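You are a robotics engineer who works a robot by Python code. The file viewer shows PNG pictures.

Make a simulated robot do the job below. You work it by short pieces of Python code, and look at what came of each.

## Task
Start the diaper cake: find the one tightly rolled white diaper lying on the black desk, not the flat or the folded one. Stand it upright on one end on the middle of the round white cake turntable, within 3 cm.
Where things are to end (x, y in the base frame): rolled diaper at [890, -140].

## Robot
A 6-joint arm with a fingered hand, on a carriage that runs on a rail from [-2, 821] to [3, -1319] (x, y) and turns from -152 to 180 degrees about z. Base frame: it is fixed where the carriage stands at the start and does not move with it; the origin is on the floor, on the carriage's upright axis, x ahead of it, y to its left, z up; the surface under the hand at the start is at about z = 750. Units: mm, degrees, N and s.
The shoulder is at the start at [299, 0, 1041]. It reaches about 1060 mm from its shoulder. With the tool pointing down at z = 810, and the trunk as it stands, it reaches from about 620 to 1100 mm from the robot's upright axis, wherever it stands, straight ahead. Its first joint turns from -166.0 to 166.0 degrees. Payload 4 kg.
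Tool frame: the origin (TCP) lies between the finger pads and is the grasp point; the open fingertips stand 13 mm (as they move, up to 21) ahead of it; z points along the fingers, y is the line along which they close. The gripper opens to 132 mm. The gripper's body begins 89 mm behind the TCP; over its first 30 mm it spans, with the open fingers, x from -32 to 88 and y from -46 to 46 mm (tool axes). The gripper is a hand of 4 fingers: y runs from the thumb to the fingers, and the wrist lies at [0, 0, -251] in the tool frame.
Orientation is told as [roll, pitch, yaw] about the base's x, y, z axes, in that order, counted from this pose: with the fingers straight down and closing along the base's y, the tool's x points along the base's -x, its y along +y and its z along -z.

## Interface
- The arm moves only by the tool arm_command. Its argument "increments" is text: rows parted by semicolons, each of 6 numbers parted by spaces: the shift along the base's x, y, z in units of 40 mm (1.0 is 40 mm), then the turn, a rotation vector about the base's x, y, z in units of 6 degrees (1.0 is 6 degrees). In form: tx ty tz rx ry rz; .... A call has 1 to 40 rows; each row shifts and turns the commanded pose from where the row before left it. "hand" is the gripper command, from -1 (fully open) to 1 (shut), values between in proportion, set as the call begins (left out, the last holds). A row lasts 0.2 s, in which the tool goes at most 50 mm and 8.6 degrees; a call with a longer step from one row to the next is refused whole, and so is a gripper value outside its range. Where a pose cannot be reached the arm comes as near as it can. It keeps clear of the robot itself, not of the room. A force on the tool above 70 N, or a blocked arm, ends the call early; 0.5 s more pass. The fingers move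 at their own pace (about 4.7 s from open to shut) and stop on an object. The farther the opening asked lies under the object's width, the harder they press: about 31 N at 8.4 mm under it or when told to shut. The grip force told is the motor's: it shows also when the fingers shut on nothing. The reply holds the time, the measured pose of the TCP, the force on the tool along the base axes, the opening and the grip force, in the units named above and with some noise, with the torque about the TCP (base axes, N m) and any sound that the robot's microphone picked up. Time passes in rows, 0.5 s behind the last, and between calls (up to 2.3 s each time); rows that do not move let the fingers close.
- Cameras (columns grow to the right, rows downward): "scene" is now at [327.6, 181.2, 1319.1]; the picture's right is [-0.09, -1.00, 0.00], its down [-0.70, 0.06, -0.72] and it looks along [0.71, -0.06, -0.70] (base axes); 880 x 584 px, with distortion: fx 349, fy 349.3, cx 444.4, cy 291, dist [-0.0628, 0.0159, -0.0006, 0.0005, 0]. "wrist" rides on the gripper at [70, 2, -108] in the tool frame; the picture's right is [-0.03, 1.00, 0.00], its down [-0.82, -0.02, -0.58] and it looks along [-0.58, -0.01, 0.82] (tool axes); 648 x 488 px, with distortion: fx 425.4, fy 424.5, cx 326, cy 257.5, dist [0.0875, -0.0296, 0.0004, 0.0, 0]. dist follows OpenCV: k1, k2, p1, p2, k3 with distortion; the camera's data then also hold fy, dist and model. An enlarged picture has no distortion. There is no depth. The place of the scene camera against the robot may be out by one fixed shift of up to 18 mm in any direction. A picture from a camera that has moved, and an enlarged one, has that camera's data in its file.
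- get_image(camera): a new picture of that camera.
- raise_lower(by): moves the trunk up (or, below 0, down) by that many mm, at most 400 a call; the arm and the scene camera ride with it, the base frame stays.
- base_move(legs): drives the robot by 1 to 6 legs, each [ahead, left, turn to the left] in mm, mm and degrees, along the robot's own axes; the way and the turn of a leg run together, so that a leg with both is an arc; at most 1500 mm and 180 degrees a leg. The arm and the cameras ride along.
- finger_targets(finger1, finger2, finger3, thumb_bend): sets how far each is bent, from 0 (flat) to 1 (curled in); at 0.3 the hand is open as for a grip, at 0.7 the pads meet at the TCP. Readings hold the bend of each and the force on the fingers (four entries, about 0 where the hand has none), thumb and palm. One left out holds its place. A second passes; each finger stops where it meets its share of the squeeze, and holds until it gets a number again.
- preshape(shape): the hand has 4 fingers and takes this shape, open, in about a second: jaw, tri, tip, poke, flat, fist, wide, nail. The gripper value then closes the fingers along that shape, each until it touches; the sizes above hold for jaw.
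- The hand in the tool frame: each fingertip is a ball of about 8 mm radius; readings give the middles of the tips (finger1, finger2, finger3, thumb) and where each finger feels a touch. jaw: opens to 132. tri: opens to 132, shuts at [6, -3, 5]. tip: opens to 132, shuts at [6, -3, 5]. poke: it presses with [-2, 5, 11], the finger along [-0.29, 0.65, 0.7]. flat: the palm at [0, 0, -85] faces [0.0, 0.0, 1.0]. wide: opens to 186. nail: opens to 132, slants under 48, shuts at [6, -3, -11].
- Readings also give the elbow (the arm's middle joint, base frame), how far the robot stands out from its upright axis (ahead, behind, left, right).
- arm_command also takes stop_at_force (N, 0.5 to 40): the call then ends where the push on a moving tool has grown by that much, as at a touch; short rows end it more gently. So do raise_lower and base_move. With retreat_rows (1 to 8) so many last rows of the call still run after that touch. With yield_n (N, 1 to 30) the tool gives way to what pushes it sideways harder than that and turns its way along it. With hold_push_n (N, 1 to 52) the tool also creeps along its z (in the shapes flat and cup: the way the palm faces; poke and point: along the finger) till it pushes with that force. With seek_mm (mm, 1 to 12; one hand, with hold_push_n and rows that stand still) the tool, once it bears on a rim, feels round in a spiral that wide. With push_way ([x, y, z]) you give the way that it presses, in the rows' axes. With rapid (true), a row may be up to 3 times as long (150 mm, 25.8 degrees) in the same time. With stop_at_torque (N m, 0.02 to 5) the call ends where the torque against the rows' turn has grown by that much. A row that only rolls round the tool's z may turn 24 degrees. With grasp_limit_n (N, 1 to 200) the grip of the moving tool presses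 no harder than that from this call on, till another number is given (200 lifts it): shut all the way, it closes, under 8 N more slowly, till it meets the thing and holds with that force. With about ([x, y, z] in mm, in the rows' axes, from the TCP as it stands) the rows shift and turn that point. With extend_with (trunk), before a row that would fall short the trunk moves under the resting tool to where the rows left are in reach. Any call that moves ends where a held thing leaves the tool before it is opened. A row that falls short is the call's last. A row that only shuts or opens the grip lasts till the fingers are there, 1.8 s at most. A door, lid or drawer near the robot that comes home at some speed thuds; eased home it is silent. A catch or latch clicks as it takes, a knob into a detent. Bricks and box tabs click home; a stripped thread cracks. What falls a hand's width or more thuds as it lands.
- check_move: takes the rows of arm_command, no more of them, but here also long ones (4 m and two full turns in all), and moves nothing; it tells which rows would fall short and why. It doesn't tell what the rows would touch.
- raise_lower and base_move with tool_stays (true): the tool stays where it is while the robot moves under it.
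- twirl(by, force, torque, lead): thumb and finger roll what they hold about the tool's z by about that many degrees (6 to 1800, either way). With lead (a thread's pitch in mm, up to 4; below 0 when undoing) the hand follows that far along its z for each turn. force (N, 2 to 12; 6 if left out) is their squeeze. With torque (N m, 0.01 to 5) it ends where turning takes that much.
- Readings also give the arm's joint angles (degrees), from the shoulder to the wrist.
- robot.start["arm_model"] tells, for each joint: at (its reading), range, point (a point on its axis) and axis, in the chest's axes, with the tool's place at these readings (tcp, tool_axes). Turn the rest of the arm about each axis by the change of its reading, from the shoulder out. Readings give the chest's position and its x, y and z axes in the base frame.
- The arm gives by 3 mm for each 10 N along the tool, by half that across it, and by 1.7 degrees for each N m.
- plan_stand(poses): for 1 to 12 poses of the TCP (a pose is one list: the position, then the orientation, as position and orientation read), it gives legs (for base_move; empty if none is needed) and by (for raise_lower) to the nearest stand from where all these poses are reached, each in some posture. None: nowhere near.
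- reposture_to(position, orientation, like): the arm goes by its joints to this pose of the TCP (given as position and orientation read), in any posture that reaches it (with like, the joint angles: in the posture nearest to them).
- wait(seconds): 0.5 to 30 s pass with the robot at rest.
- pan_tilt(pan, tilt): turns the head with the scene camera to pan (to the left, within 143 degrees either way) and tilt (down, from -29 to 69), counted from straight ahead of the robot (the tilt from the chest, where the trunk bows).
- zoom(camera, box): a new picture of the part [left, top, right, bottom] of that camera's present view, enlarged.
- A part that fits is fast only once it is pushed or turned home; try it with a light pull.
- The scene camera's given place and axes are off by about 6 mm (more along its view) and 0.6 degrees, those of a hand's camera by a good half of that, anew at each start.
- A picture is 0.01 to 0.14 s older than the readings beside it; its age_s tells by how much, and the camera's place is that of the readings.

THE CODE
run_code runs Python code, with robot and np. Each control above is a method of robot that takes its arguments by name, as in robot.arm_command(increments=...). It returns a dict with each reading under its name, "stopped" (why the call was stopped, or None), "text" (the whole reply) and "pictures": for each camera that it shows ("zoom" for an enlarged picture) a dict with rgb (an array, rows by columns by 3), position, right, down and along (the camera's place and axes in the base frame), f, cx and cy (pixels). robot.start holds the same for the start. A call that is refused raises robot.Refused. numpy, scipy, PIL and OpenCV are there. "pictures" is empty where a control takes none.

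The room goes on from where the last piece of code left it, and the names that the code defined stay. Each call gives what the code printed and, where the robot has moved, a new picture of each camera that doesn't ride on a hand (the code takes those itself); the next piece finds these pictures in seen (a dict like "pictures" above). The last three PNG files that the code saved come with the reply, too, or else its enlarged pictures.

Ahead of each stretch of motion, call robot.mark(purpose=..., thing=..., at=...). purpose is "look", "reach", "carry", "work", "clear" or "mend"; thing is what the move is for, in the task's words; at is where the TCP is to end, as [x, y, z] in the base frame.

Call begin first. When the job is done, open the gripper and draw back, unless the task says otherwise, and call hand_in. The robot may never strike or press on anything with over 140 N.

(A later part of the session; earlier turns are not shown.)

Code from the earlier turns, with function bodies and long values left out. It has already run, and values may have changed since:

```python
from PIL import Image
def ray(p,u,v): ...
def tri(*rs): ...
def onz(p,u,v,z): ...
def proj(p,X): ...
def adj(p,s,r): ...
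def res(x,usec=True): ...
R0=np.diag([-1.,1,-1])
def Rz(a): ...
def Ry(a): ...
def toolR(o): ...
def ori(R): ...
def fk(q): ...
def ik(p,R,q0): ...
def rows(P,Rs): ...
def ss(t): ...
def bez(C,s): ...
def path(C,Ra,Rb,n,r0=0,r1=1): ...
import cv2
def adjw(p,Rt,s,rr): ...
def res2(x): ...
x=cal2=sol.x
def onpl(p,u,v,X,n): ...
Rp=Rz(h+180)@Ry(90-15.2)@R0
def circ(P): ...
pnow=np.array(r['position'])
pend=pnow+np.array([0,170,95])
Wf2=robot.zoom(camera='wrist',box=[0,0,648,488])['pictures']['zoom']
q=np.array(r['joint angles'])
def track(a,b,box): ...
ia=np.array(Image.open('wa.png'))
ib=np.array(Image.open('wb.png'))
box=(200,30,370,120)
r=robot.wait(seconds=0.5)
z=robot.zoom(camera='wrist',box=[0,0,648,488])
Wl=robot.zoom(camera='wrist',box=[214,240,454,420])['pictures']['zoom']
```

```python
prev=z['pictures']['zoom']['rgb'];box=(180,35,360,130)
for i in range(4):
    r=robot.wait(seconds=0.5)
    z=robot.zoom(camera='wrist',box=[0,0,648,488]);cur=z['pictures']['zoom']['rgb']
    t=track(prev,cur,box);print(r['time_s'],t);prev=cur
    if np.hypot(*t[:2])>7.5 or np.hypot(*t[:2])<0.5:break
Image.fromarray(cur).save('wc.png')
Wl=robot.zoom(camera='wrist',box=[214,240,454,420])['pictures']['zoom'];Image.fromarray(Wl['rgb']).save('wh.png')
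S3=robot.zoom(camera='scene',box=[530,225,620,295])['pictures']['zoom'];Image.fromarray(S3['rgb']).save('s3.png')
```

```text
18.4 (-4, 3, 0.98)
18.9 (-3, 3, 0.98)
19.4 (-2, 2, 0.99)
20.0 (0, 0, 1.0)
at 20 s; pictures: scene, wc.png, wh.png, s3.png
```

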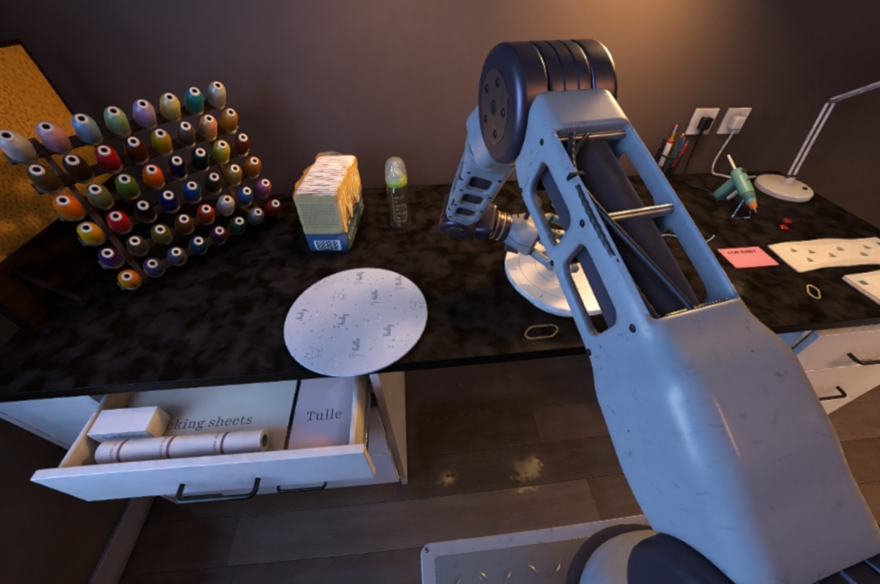

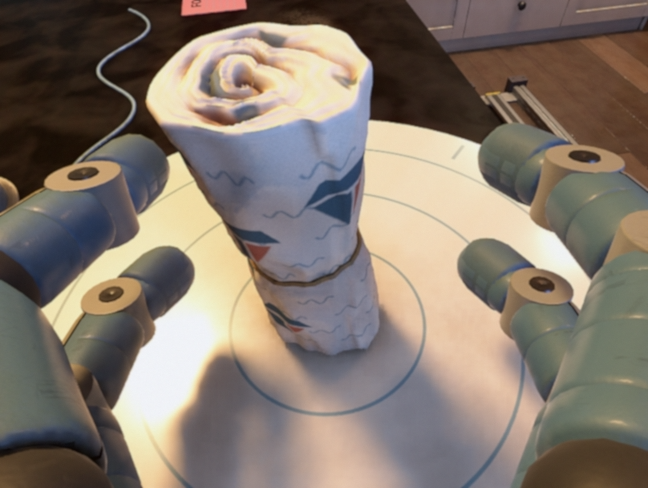

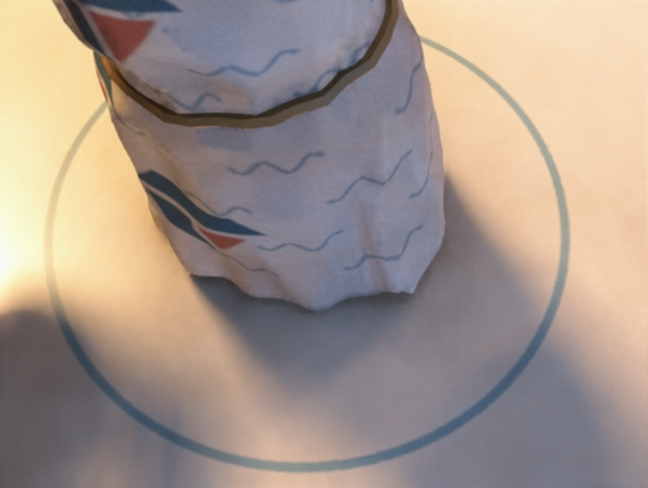

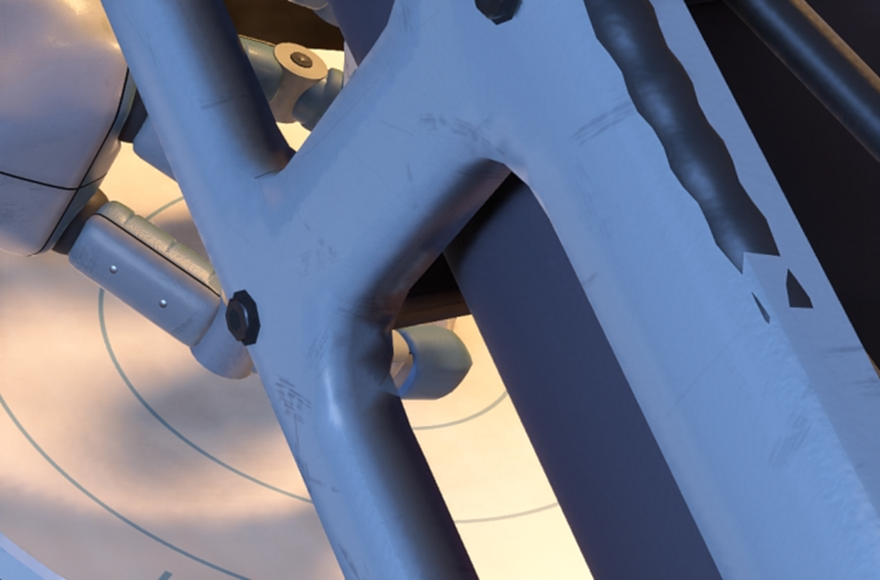

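```python
Rm4=toolR(r['orientation']);Wc=z['pictures']['zoom'];Bc=adjw(Wc,Rm4,cal2[6:9],cal2[9:12]);Bl=adjw(Wl,Rm4,cal2[6:9],cal2[9:12])
for zz in (916,919,922):
    T=np.array([onz(Bc,*a,zz) for a in [(147,103),(372,68),(250,23),(255,130)]]);print(zz,T.mean(0),np.linalg.norm(T[0]-T[1]))
for zz in (864,867):
    M=np.array([onz(Bl,*a,zz) for a in [(103,62),(397,0)]]);M2=np.array([onz(Bc,*a,zz) for a in [(249,259),(361,234)]]);print(zz,M2.mean(0),np.linalg.norm(M2[0]-M2[1]))
B=np.array([onz(Bl,*a,813) for a in [(153,222),(444,235)]]);print(B.mean(0),np.linalg.norm(B[0]-B[1]),onz(Bl,318,310,812))
```

```text
916 [ 902.73 -130.17  916.  ] 43.30404138183876
919 [ 902.75 -124.38  919.  ] 40.39715336505786
922 [ 902.75 -118.6   922.  ] 37.29074952317268
864 [ 896.5  -129.95  864.  ] 33.326415948913606
867 [ 896.7 -127.3  867. ] 32.321509865722476
[ 892.3  -133.45  813.  ] 42.27398727349952 [ 891.7 -120.7  812. ]
at 20 s; pictures: none, as the robot has not moved
```

```python
pnow=np.array(r['position'])
Re=Rz(80)@Ry(35)@R0
pend=np.array([850,-10,1020.])
P,Rs=path([pnow,pnow-95*Rm4[:,2],pend+[25,0,-70],pend],Rm4,Re,13,0.2,1)
q=np.array(r['joint angles'])
for a,b in zip(P,Rs):
    q,c=ik(a,b,q)
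    T=np.array([a+b@t for t in r['fingertips']]);L=np.linspace([891.5,-136,812],[903,-131,916],20)
    print(a.round(),q.round(),(np.linalg.norm(T[:,None]-L[None],axis=2).min()-30).round())
r3=rows(P,Rs);print(robot.check_move(increments=r3)['text'])
z=robot.zoom(camera='wrist',box=[0,0,648,488]);print(track(cur,z['pictures']['zoom']['rgb'],box))
```

```text
[ 890. -130.  867.] [ -10.   60.   -0.   84.  -66.   89. -123.] 12.0
[ 891. -126.  868.] [ -10.   60.    0.   84.  -65.   89. -123.] 11.0
[ 892. -114.  872.] [ -11.   60.    0.   83.  -64.   90. -124.] 11.0
[894. -97. 879.] [ -13.   60.    0.   82.  -63.   91. -125.] 15.0
[894. -78. 889.] [ -14.   59.    0.   81.  -61.   91. -126.] 23.0
[892. -59. 902.] [ -15.   56.   -0.   82.  -58.   90. -127.] 34.0
[888. -43. 918.] [ -16.   53.   -0.   83.  -55.   88. -129.] 46.0
[882. -30. 936.] [ -16.   48.   -0.   85.  -51.   86. -131.] 60.0
[875. -21. 955.] [ -16.   44.   -0.   86.  -47.   83. -133.] 73.0
[867. -15. 975.] [ -16.   40.   -0.   88.  -43.   81. -136.] 85.0
[860. -12. 992.] [ -15.   36.   -0.   89.  -39.   79. -139.] 97.0
[ 855.  -10. 1007.] [ -14.   33.   -0.   90.  -36.   78. -142.] 106.0
[ 851.  -10. 1016.] [ -13.   31.   -0.   91.  -34.   77. -143.] 113.0
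[ 850.  -10. 1020.] [ -13.   30.   -0.   91.  -33.   77. -144.] 115.0
every row is in reach
fingertips at the last pose, as now bent (base frame): [[797.0, -21.0, 1025.0], [802.0, 9.0, 1005.0], [903.0, -9.0, 1005.0], [898.0, -38.0, 1025.0]]
(0, 0, 1.0)
at 20 s; pictures: scene, 066_zoom.png
```

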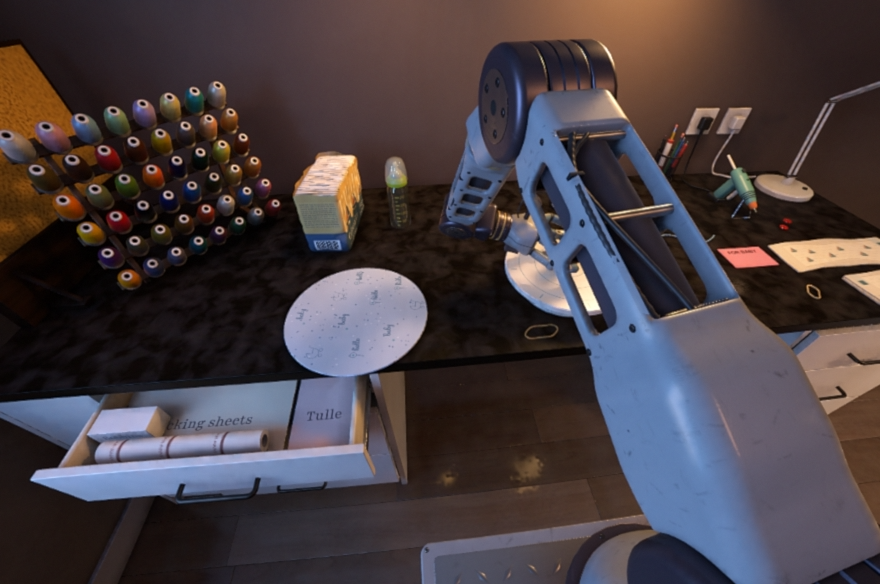

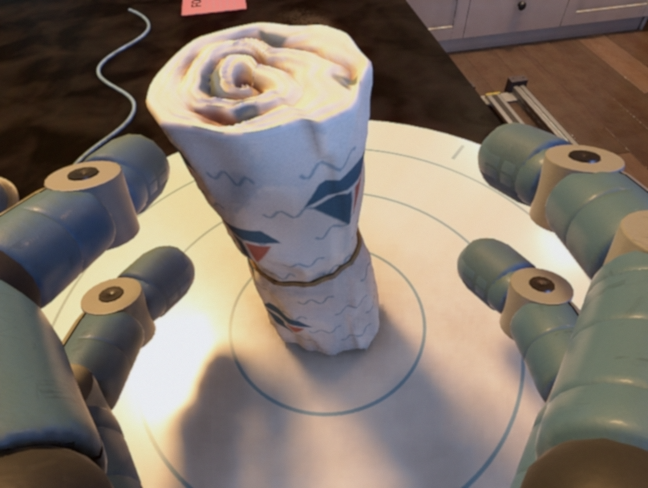

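```python
robot.mark(purpose='clear',thing='rolled diaper',at=pend.tolist())
r=robot.arm_command(increments=r3,hand=-1)
print(r['text'])
We=robot.zoom(camera='wrist',box=[0,0,648,488])['pictures']['zoom'];Image.fromarray(We['rgb']).save('we.png')
S4=robot.zoom(camera='scene',box=[525,205,630,290])['pictures']['zoom'];Image.fromarray(S4['rgb']).save('s4.png')
```

```text
time_s: 22.8
position: [852.5, -10.7, 1019.9]
orientation: [0.4, 35.2, 80.3]
force: [0.6, 0.4, -0.9]
moment: [-0.01, 0.0, 0.0]
opening: 132.3
grip_force: 0.0
shape: jaw
bend: [0.3, 0.3, 0.3, 0.3]
finger forces: [0.2, 0.0, 0.0, 0.1, 0.0, 0.0]
fingertips: [[17.9, 73.6, 6.0], [-18.3, 74.0, 5.3], [-18.5, -74.2, 5.9], [18.2, -74.3, 6.5]]
joint angles: [-12.8, 30.7, 0.0, 90.3, -32.9, 76.9, -144.6]
elbow: [543.9, 58.0, 1383.5]
joints allow a turn about the tool's z of: [310.0, -20.0]
trunk travel left (down, up): [-356.0, 272.0]
robot x, y, heading: [-0.5, 0.7, 0.2]
stands out: [937.0, 300.0, 1052.0, 1549.0]
chest position: [299.1, 0.2, 1040.4]
chest axes: [[1.0, 0.0, 0.0001], [0.0, 1.0, 0.0], [-0.0001, 0.0, 1.0]]
head pan, tilt: [-5.1, 44.3]
at 23 s; pictures: scene, we.png, s4.png
```

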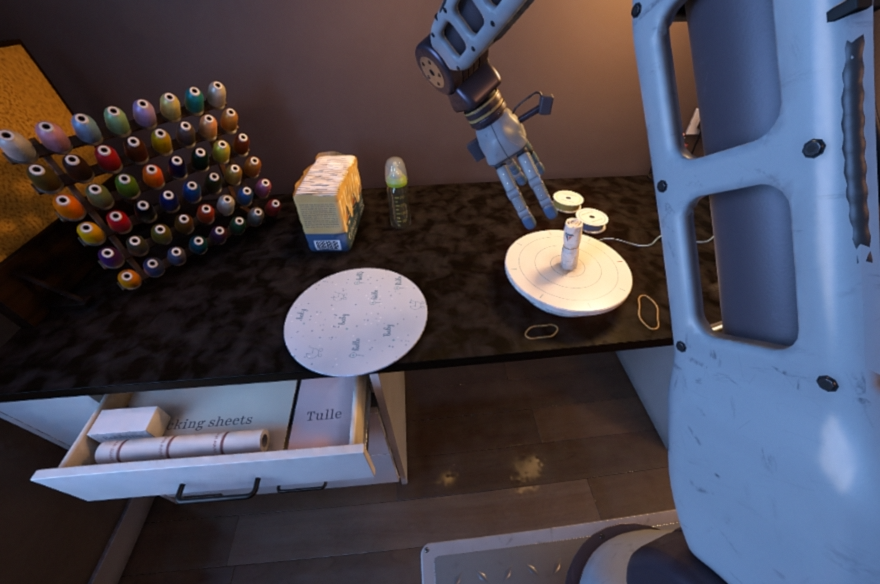

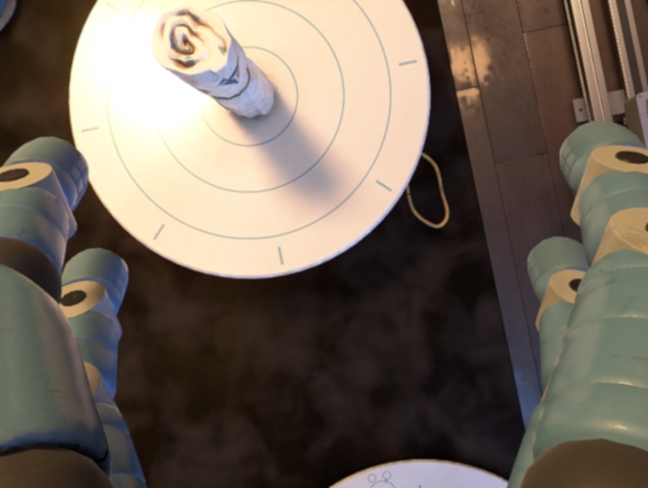

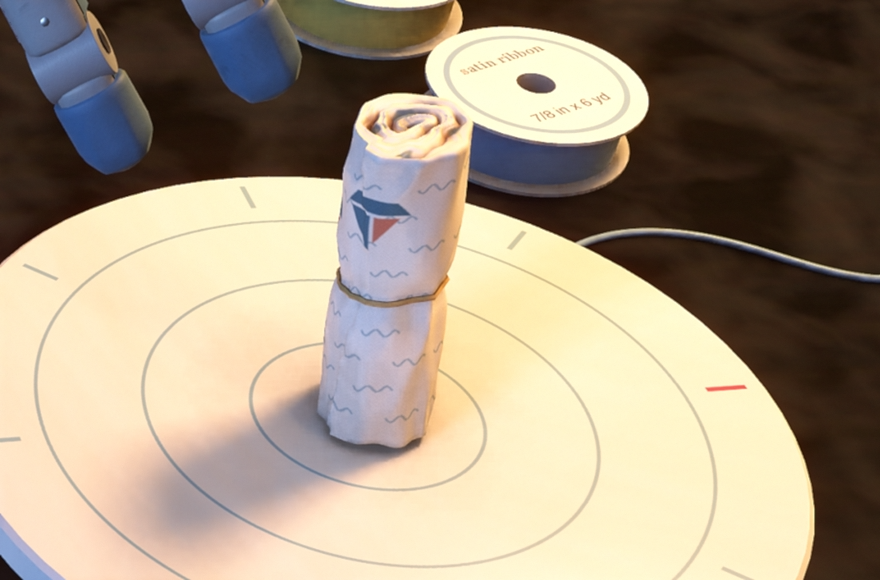

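```python
A4=adj(S4,cal2[:3],cal2[3:6]);Be=adjw(We,toolR(r['orientation']),cal2[6:9],cal2[9:12])
top,e=tri(ray(A4,414,126),ray(Be,191,42),ray(Bc,259,78));bot=onz(A4,377,413,812)
print(top,e,bot,np.degrees(np.arctan2(np.hypot(*(top-bot)[:2]),(top-bot)[2])))
robot.wait(seconds=2)
S5=robot.zoom(camera='scene',box=[525,205,630,290])['pictures']['zoom']
print(track(S4['rgb'],S5['rgb'],(345,95,465,260)))
```

```text
[ 902.5 -128.8  917.1] [1.3, 1.7, 0.7] [ 891.  -138.4  812. ] 8.111955516236446
(0, 0, 1.0)
at 25 s; pictures: scene, 073_zoom.png
```

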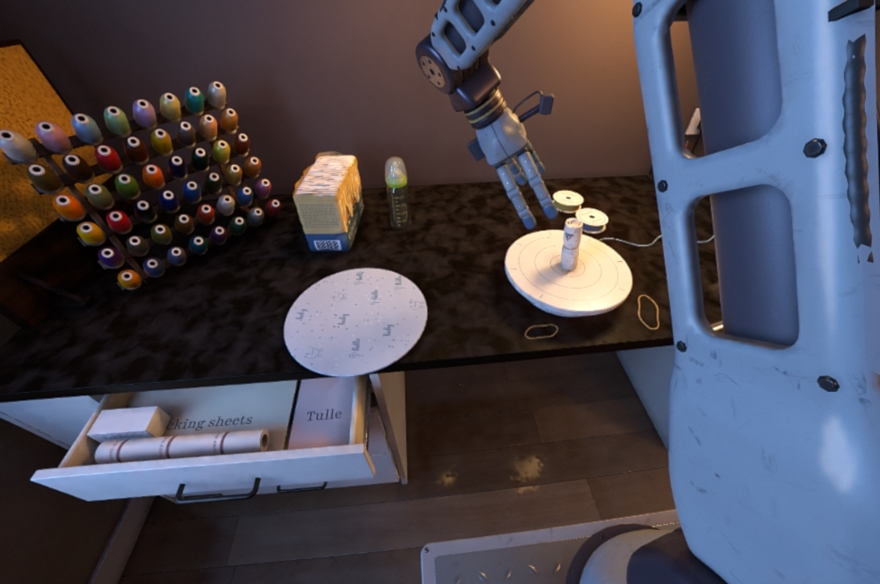

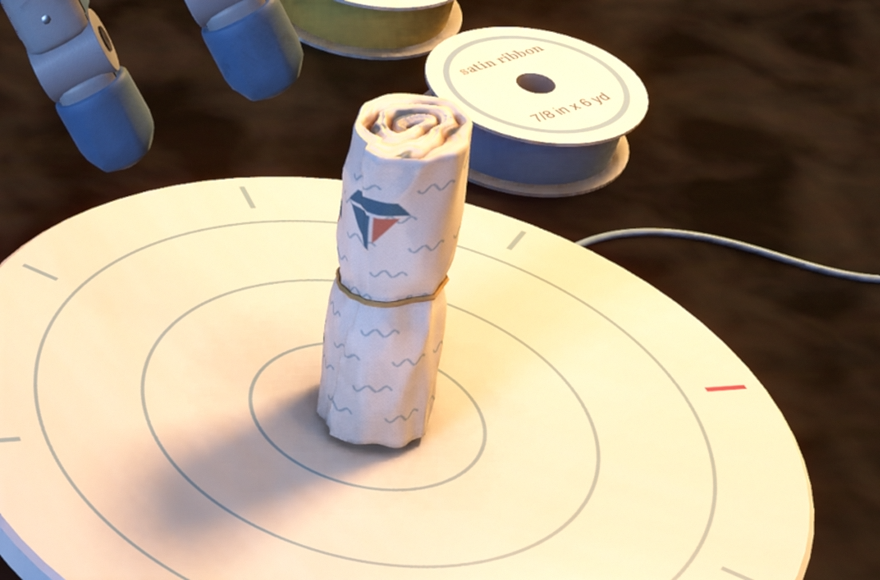

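Request:
hand_in()

```text
Handed in.
```

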